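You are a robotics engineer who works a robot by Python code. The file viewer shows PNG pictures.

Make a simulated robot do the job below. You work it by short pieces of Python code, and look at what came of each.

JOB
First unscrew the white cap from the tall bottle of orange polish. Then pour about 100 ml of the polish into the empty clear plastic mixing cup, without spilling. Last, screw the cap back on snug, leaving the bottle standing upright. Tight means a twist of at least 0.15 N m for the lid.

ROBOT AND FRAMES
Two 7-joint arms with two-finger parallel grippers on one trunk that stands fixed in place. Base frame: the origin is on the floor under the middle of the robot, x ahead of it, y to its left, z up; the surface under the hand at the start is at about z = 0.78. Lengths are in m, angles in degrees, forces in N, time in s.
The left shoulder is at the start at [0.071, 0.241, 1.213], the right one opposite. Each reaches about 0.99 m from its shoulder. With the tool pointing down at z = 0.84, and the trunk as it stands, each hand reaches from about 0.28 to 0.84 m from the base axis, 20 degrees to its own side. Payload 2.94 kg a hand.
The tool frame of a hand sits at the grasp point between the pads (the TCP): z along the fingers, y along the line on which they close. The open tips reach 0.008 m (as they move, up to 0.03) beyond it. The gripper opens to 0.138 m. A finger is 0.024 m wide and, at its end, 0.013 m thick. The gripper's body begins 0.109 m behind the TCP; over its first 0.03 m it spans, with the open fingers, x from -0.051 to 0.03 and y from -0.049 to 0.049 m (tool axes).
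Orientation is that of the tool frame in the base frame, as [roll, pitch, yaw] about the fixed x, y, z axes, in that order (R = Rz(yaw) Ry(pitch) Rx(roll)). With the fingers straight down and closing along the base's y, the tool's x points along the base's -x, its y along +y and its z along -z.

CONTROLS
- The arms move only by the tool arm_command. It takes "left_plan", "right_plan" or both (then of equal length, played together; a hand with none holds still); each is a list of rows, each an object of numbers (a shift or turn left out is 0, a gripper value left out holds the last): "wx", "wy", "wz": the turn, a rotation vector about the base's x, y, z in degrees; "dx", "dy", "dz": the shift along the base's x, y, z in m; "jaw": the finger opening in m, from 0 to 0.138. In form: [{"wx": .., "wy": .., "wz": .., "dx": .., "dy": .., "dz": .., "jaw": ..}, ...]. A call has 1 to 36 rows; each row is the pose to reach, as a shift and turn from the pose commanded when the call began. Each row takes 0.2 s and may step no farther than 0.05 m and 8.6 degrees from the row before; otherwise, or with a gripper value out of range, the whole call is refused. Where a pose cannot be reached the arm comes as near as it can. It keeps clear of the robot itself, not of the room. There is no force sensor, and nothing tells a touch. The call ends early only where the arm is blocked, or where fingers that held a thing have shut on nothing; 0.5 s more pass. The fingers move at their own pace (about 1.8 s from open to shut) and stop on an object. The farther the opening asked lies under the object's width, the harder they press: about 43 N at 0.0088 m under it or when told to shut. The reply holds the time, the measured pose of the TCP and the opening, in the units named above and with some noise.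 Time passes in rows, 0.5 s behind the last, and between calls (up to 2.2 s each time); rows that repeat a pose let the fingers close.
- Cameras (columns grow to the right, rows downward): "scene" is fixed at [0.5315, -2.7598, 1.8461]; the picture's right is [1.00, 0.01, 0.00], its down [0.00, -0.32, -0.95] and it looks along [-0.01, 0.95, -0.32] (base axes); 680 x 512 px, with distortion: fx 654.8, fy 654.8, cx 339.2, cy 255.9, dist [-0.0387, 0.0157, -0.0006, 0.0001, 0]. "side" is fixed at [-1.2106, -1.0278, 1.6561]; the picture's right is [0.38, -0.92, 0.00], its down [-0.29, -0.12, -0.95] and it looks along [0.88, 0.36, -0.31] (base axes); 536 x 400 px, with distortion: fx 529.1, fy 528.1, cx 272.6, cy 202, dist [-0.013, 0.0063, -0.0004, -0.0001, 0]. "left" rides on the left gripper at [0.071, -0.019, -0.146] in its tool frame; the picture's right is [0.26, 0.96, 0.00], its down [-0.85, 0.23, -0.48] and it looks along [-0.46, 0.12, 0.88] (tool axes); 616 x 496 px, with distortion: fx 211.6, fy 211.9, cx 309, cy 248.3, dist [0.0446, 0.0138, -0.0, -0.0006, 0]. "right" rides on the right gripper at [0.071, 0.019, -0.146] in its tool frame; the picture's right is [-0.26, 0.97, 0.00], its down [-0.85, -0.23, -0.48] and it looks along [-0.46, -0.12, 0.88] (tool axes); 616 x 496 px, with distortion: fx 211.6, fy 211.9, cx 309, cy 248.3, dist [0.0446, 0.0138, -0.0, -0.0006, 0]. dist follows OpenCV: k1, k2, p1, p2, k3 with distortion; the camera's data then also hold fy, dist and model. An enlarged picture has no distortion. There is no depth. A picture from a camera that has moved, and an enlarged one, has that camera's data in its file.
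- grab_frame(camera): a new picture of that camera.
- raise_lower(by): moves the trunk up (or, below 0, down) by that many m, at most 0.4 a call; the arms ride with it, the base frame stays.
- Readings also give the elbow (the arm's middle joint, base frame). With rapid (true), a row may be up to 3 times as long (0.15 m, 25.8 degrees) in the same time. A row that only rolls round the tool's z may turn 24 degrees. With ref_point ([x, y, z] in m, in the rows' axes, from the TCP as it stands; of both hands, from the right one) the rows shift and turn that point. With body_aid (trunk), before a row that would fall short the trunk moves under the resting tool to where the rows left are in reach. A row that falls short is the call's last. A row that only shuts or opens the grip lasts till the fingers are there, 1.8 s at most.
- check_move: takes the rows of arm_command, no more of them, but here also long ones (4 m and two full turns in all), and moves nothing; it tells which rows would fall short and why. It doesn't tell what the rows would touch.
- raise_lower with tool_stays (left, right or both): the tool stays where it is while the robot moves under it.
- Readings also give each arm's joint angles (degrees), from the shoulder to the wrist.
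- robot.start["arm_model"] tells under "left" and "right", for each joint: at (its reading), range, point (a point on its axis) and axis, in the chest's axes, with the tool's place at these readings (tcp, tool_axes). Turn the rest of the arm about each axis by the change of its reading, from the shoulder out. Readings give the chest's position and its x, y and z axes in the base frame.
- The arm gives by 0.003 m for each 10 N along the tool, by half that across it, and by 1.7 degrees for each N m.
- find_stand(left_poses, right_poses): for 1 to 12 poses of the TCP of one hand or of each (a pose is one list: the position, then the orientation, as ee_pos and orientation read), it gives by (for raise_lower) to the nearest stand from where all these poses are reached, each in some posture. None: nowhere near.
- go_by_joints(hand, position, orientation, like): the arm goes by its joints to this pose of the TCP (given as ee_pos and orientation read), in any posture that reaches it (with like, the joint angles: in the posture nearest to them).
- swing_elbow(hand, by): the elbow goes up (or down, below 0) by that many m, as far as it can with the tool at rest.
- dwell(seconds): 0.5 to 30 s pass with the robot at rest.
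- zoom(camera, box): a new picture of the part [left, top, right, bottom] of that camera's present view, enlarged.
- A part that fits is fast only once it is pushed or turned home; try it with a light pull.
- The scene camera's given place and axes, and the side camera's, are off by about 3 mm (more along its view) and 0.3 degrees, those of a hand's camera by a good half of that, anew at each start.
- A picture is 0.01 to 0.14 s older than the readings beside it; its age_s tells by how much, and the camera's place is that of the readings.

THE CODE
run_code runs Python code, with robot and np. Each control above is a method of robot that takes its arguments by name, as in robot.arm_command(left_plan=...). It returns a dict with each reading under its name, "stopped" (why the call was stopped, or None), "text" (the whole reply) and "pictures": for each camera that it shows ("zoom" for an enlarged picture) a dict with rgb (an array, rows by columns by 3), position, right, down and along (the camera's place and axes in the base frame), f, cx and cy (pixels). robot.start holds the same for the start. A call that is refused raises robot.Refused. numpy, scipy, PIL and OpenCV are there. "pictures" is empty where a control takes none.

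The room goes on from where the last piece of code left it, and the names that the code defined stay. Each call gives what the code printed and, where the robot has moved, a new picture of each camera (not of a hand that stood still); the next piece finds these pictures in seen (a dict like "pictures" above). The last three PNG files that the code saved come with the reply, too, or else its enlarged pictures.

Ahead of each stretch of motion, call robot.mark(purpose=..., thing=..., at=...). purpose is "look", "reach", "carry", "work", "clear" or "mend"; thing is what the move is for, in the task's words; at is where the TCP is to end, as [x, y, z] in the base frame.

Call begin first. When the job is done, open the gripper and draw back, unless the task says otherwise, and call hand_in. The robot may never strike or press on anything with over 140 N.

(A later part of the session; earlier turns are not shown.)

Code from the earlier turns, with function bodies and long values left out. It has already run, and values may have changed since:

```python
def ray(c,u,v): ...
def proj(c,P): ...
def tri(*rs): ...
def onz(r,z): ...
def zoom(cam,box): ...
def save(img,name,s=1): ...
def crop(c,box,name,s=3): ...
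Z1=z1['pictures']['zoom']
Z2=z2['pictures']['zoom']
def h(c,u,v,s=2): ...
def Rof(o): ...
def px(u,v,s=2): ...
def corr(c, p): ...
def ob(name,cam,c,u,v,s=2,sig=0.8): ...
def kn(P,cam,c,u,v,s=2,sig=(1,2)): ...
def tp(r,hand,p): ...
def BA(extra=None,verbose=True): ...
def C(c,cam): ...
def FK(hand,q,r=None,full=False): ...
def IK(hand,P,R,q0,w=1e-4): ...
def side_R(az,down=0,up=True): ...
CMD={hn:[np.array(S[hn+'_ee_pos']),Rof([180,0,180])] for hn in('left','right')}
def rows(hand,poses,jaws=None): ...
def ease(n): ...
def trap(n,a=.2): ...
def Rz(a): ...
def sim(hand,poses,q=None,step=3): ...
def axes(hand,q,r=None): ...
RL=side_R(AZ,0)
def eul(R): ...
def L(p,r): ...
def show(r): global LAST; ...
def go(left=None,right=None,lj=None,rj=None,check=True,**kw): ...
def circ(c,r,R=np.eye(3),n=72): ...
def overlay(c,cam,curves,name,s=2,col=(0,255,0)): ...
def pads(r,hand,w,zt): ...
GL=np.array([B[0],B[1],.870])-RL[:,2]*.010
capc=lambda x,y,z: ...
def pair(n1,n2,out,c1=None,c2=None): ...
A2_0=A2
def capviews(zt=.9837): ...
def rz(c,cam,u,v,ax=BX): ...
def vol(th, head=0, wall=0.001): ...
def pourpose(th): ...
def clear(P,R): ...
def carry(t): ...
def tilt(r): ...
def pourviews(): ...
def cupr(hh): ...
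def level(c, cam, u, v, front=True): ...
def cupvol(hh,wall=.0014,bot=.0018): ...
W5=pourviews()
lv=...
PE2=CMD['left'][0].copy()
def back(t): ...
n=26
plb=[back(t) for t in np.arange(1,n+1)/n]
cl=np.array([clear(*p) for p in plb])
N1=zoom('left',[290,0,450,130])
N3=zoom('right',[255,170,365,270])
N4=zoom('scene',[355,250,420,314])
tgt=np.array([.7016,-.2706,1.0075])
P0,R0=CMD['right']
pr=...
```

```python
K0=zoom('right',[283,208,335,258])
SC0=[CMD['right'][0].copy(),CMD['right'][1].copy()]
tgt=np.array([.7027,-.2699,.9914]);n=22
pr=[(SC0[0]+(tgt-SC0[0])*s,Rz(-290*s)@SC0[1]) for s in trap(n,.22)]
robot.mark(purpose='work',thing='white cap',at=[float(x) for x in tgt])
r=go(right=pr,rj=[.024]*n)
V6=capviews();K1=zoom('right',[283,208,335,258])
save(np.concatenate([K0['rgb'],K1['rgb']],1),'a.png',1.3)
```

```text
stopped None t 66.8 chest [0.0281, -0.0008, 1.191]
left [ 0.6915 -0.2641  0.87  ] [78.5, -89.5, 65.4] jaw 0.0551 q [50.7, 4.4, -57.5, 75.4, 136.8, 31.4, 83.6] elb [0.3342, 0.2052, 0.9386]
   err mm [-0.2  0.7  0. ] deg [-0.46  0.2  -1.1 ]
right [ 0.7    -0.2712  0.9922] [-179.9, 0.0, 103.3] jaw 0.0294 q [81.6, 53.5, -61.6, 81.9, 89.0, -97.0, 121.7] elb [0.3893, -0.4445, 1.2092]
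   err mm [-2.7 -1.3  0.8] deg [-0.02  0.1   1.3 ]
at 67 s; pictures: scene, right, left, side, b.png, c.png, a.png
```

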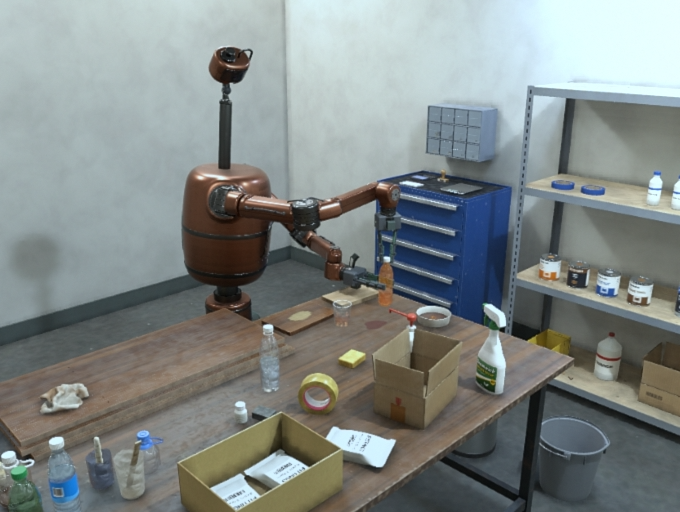

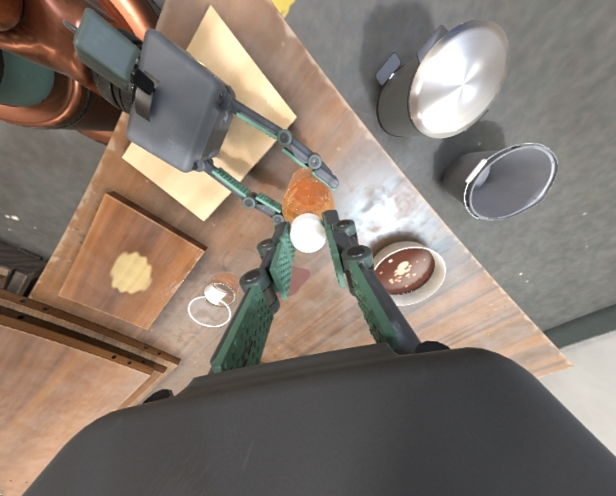

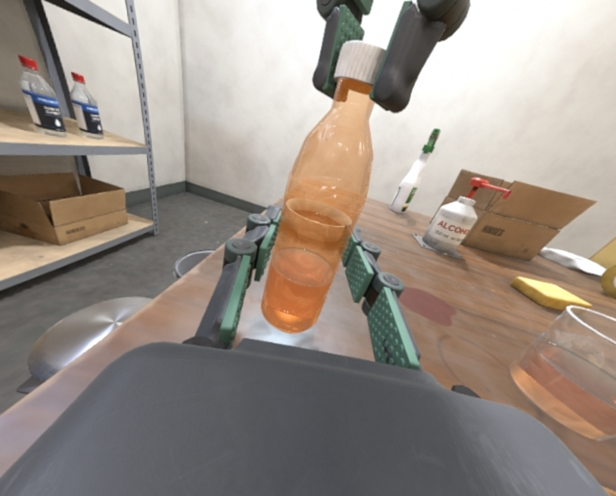

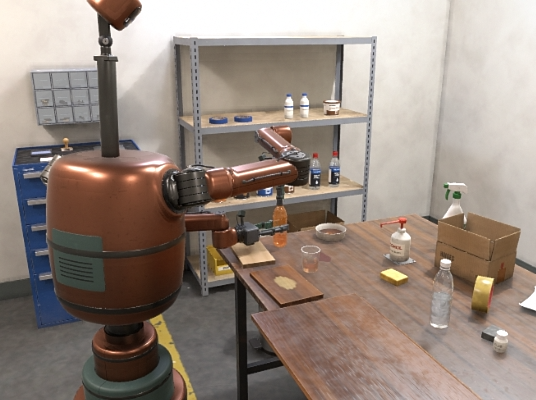

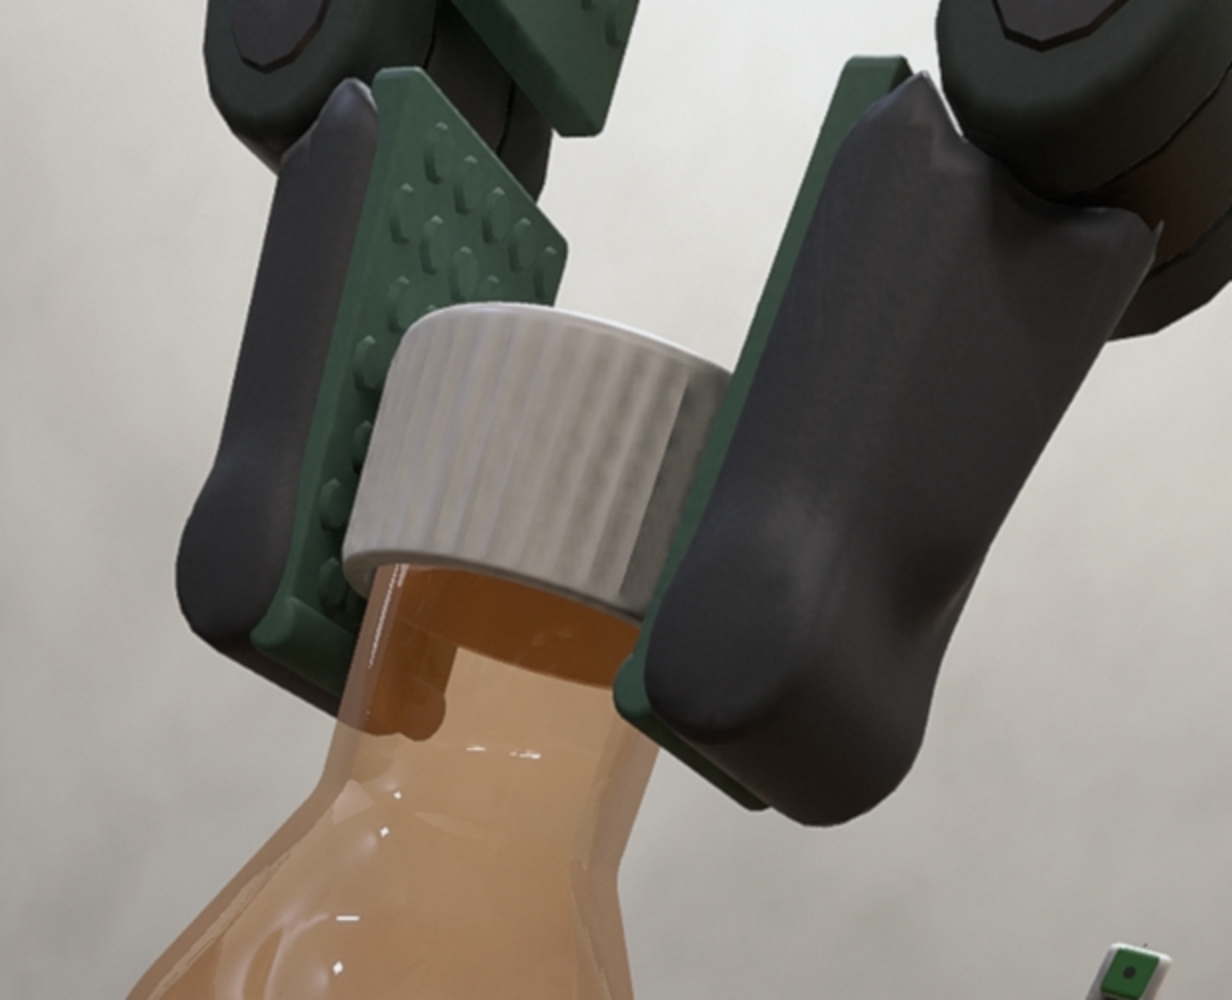

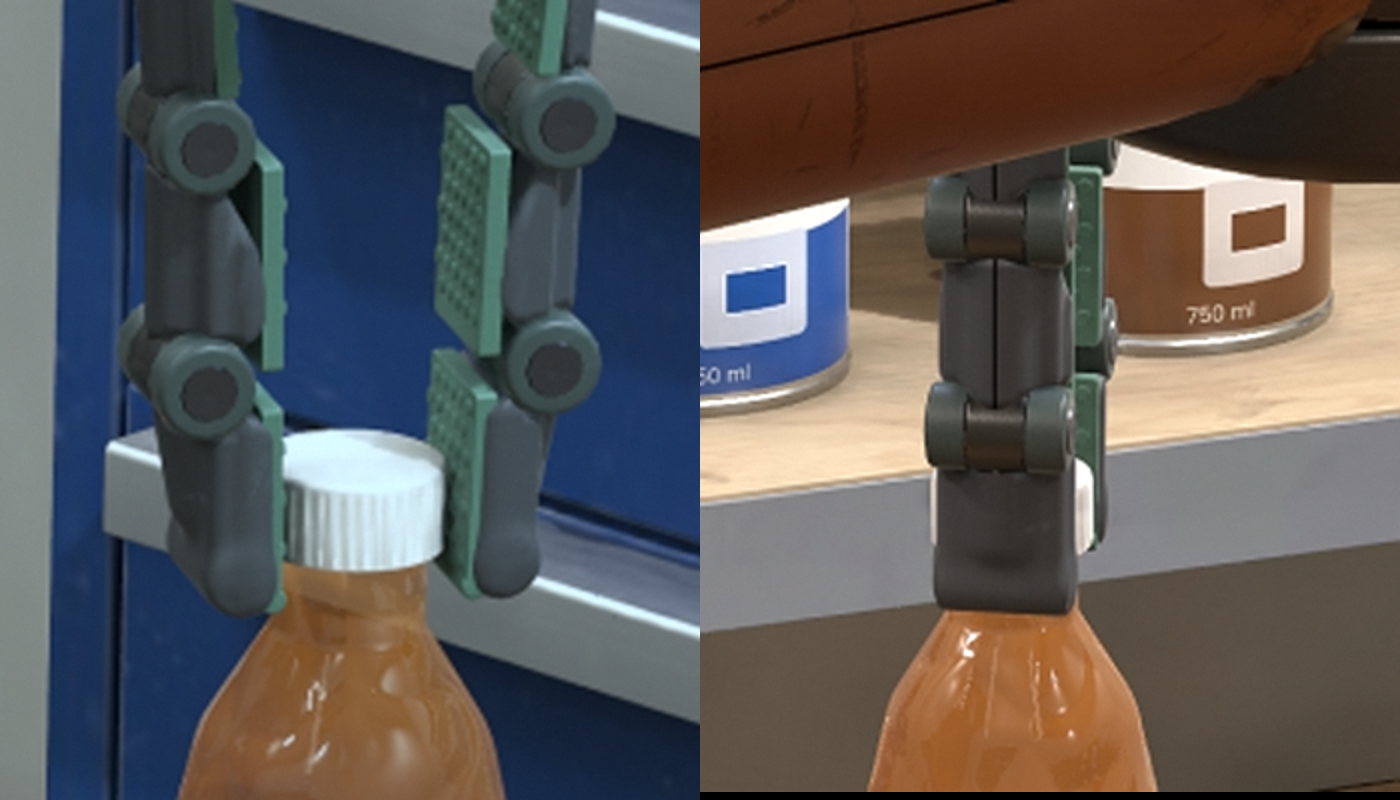

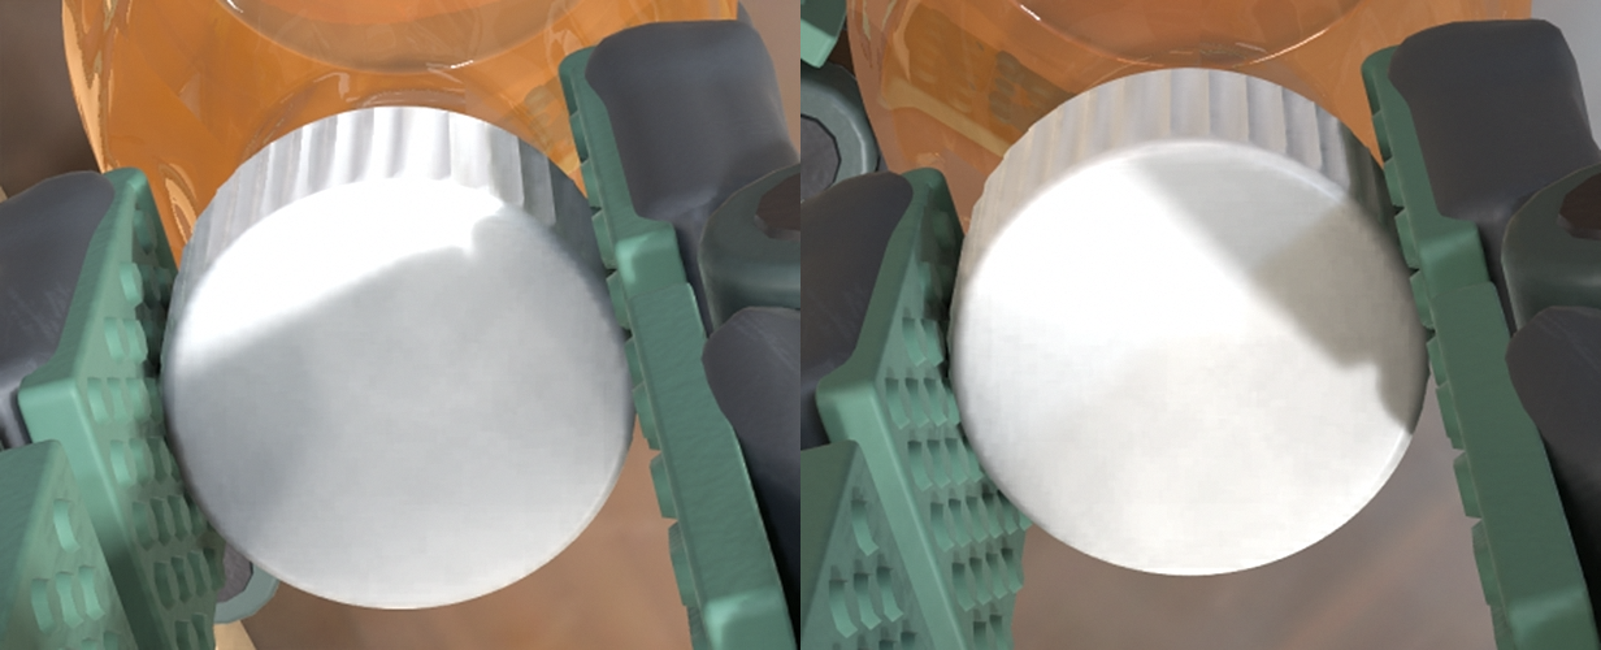

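```python
P0,R0=CMD['right'];tgt=P0+[-.06,-.05,.115]
pr=[(P0,R0),(P0,R0)];rj=[.036,.052]
for s in ease(9):
    P=P0+(tgt-P0)*np.array([max(0,(s-.3)/.7)**1.5]*2+[s])
    pr.append((P,R0));rj.append(.052+.06*s)
robot.mark(purpose='clear',thing='white cap',at=[float(x) for x in tgt])
r=go(right=pr,rj=rj)
E1=zoom('left',[290,0,450,130])
save(np.concatenate([A2_0['rgb'][100:450,120:450],E1['rgb'][100:450,120:450]],1),'a.png',2)
```

```text
stopped None t 70.1 chest [0.0281, -0.0009, 1.1906]
left [ 0.6919 -0.2654  0.8706] [-130.3, -89.8, -84.8] jaw 0.0551 q [50.9, 3.8, -57.6, 75.2, 137.0, 32.8, 82.7] elb [0.3361, 0.2009, 0.9366]
   err mm [ 0.2 -0.6  0.6] deg [ 0.2   0.02 -0.1 ]
right [ 0.6408 -0.3192  1.1061] [-179.9, 0.0, 102.0] jaw 0.1122 q [88.6, 66.8, -59.7, 92.1, 100.0, -104.1, 124.6] elb [0.3427, -0.4944, 1.2747]
   err mm [-1.9  0.7 -0.3] deg [-0.02  0.1   0.  ]
at 70 s; pictures: scene, right, left, side, a.png
```

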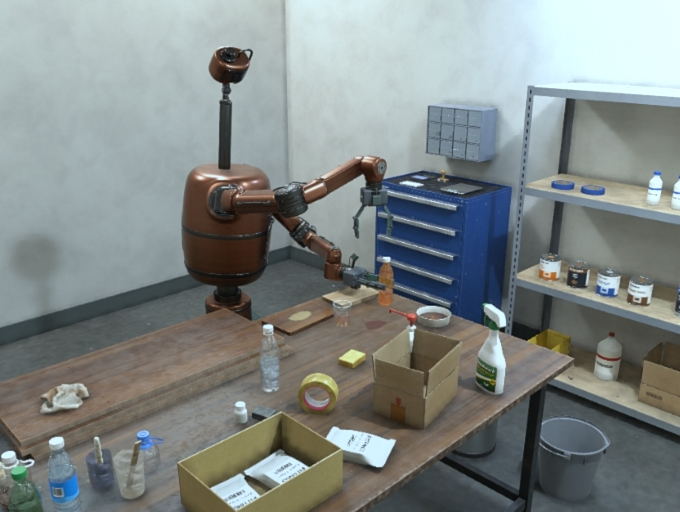

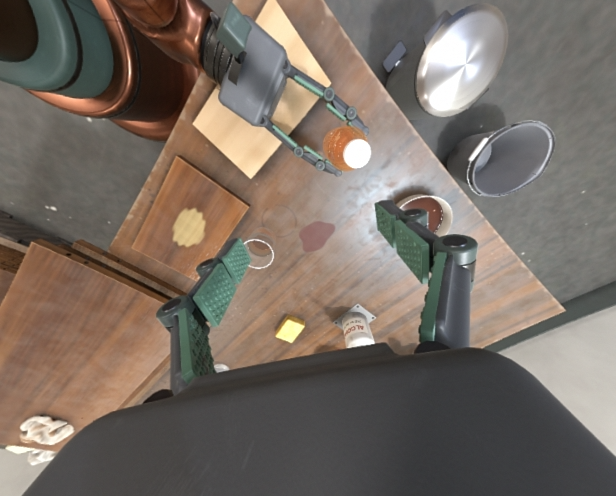

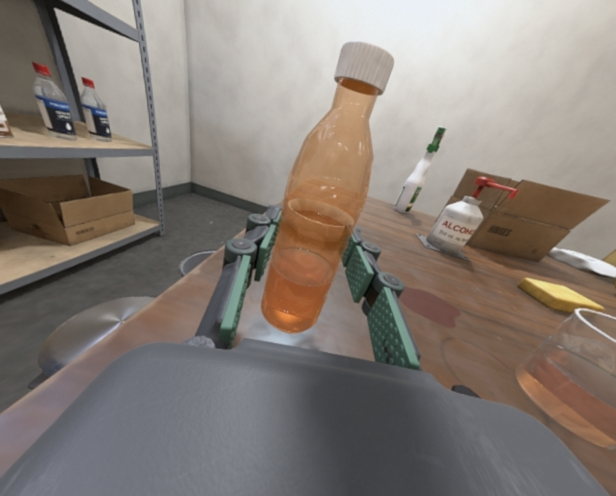

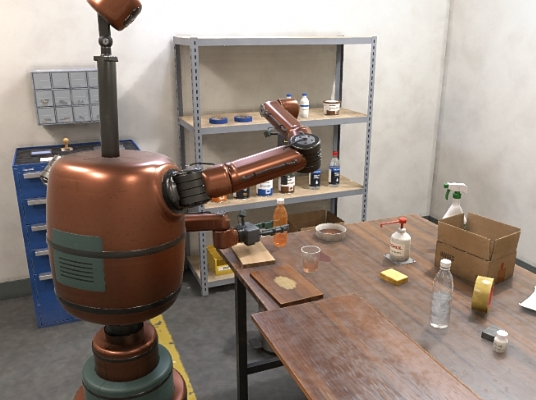

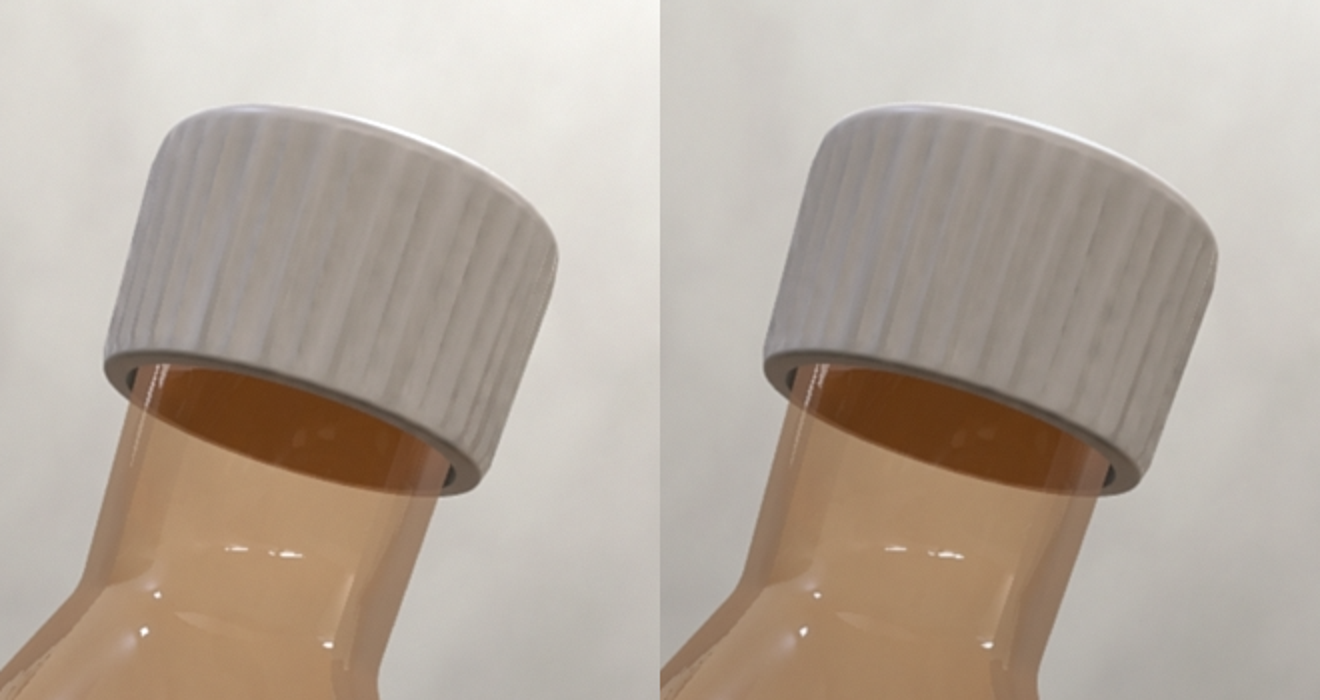

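```python
P0=CMD['left'][0].copy();tgt=P0-RL[:,2]*.14+[0,0,.045]
pl=[(P0,RL),(P0,RL)];lj=[.062,.082]
for s in ease(10):
    pl.append((P0+(tgt-P0)*np.array([s,s,s*s]),RL));lj.append(.082+.054*min(1,s*1.5))
robot.mark(purpose='clear',thing='tall bottle of orange polish',at=[float(x) for x in tgt])
r=go(left=pl,lj=lj)
F1=zoom('scene',[320,240,430,340]);F2=zoom('side',[255,185,345,275]);F3=zoom('right',[200,110,400,300])
save(np.concatenate([Z1['rgb'],F1['rgb']],1),'a.png');save(np.concatenate([Z2['rgb'],F2['rgb']],1),'b.png',1.3);save(F3['rgb'],'c.png',1.6)
```

```text
stopped None t 73.8 chest [0.0278, -0.0007, 1.1906]
left [ 0.577  -0.185   0.9167] [-78.8, -90.0, -136.1] jaw 0.1361 q [42.5, 19.7, -61.7, 110.1, 146.8, 48.3, 70.8] elb [0.3076, 0.3148, 0.9141]
   err mm [-0.  -0.5  1.7] deg [ 0.  -0.   0.1]
right [ 0.6406 -0.3191  1.1065] [-179.8, 0.0, 102.0] jaw 0.1122 q [88.7, 66.7, -59.7, 92.0, 100.0, -104.2, 124.6] elb [0.3427, -0.4944, 1.2747]
   err mm [-2.1  0.8  0.1] deg [-0.04  0.2   0.  ]
at 74 s; pictures: scene, left, side, a.png, b.png, c.png
```

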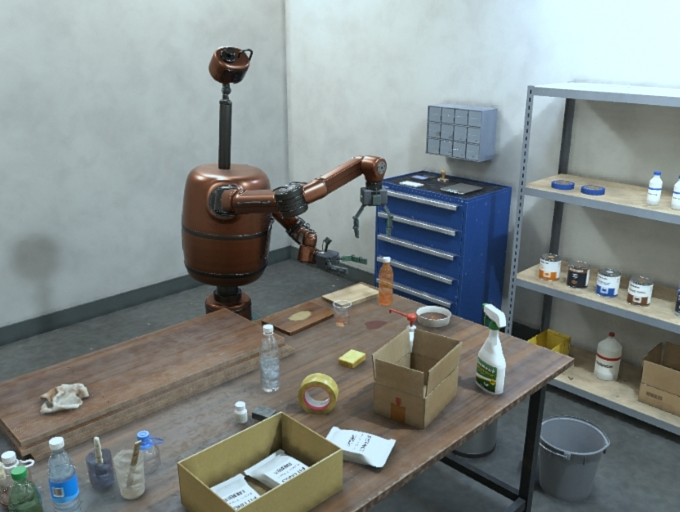

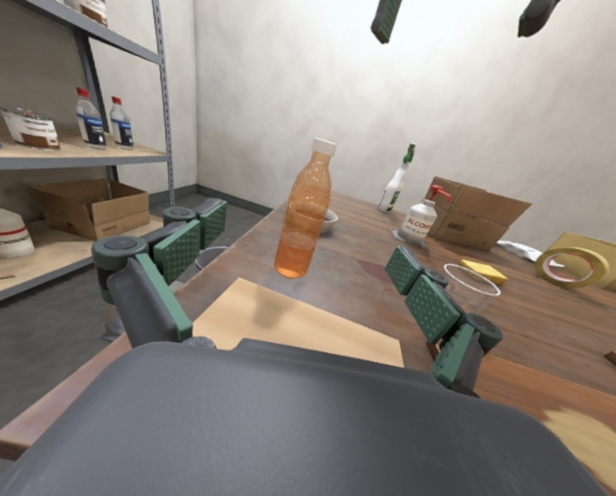

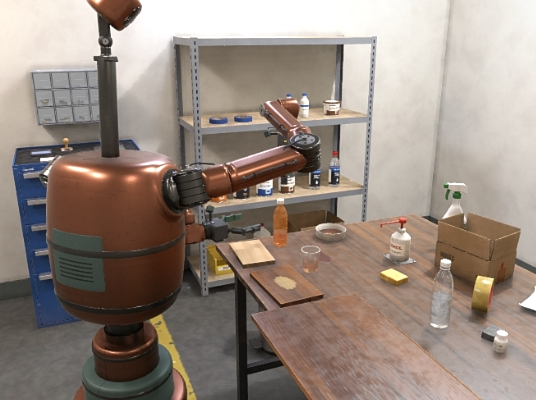

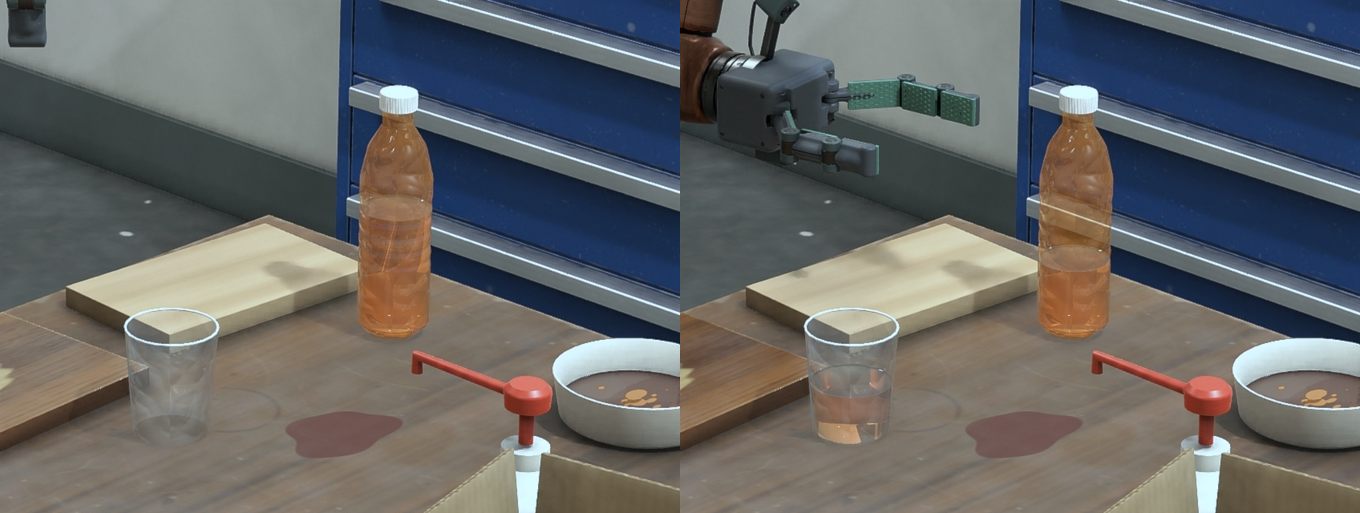

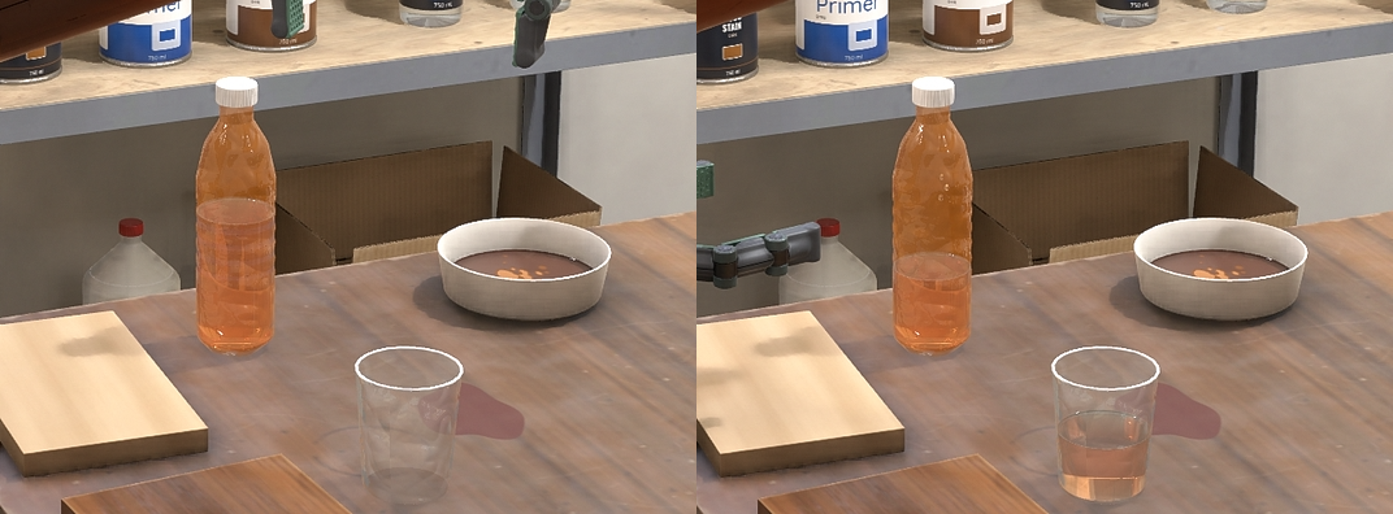

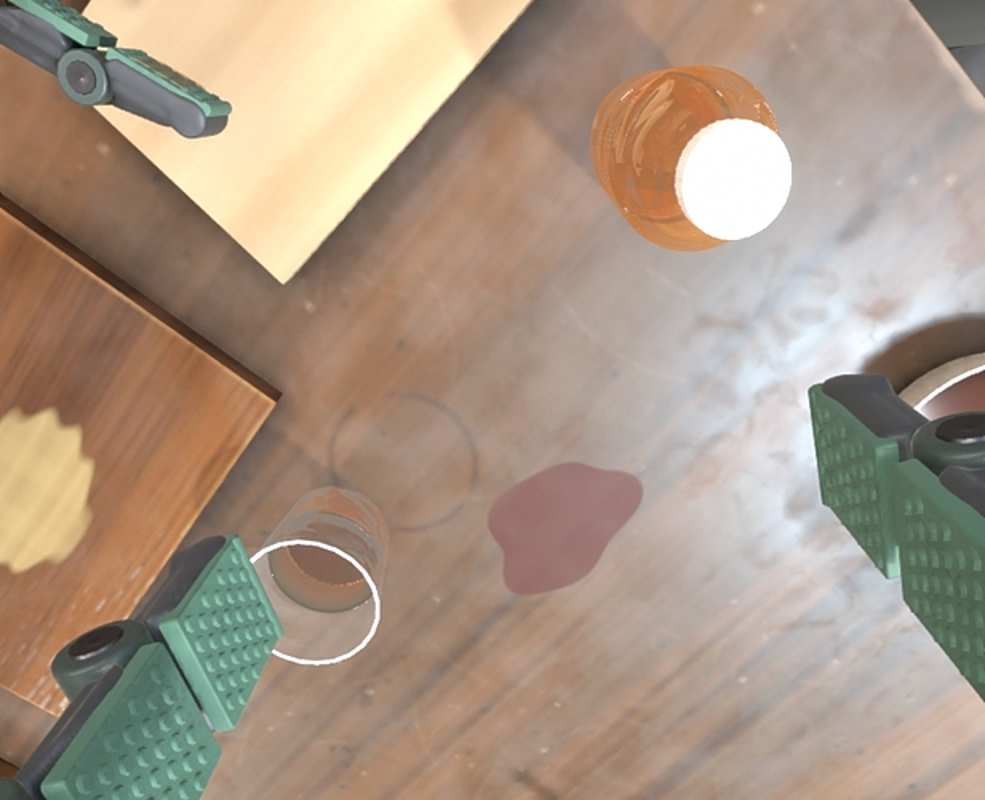

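Request:
hand_in()

```text
Handed in.
```

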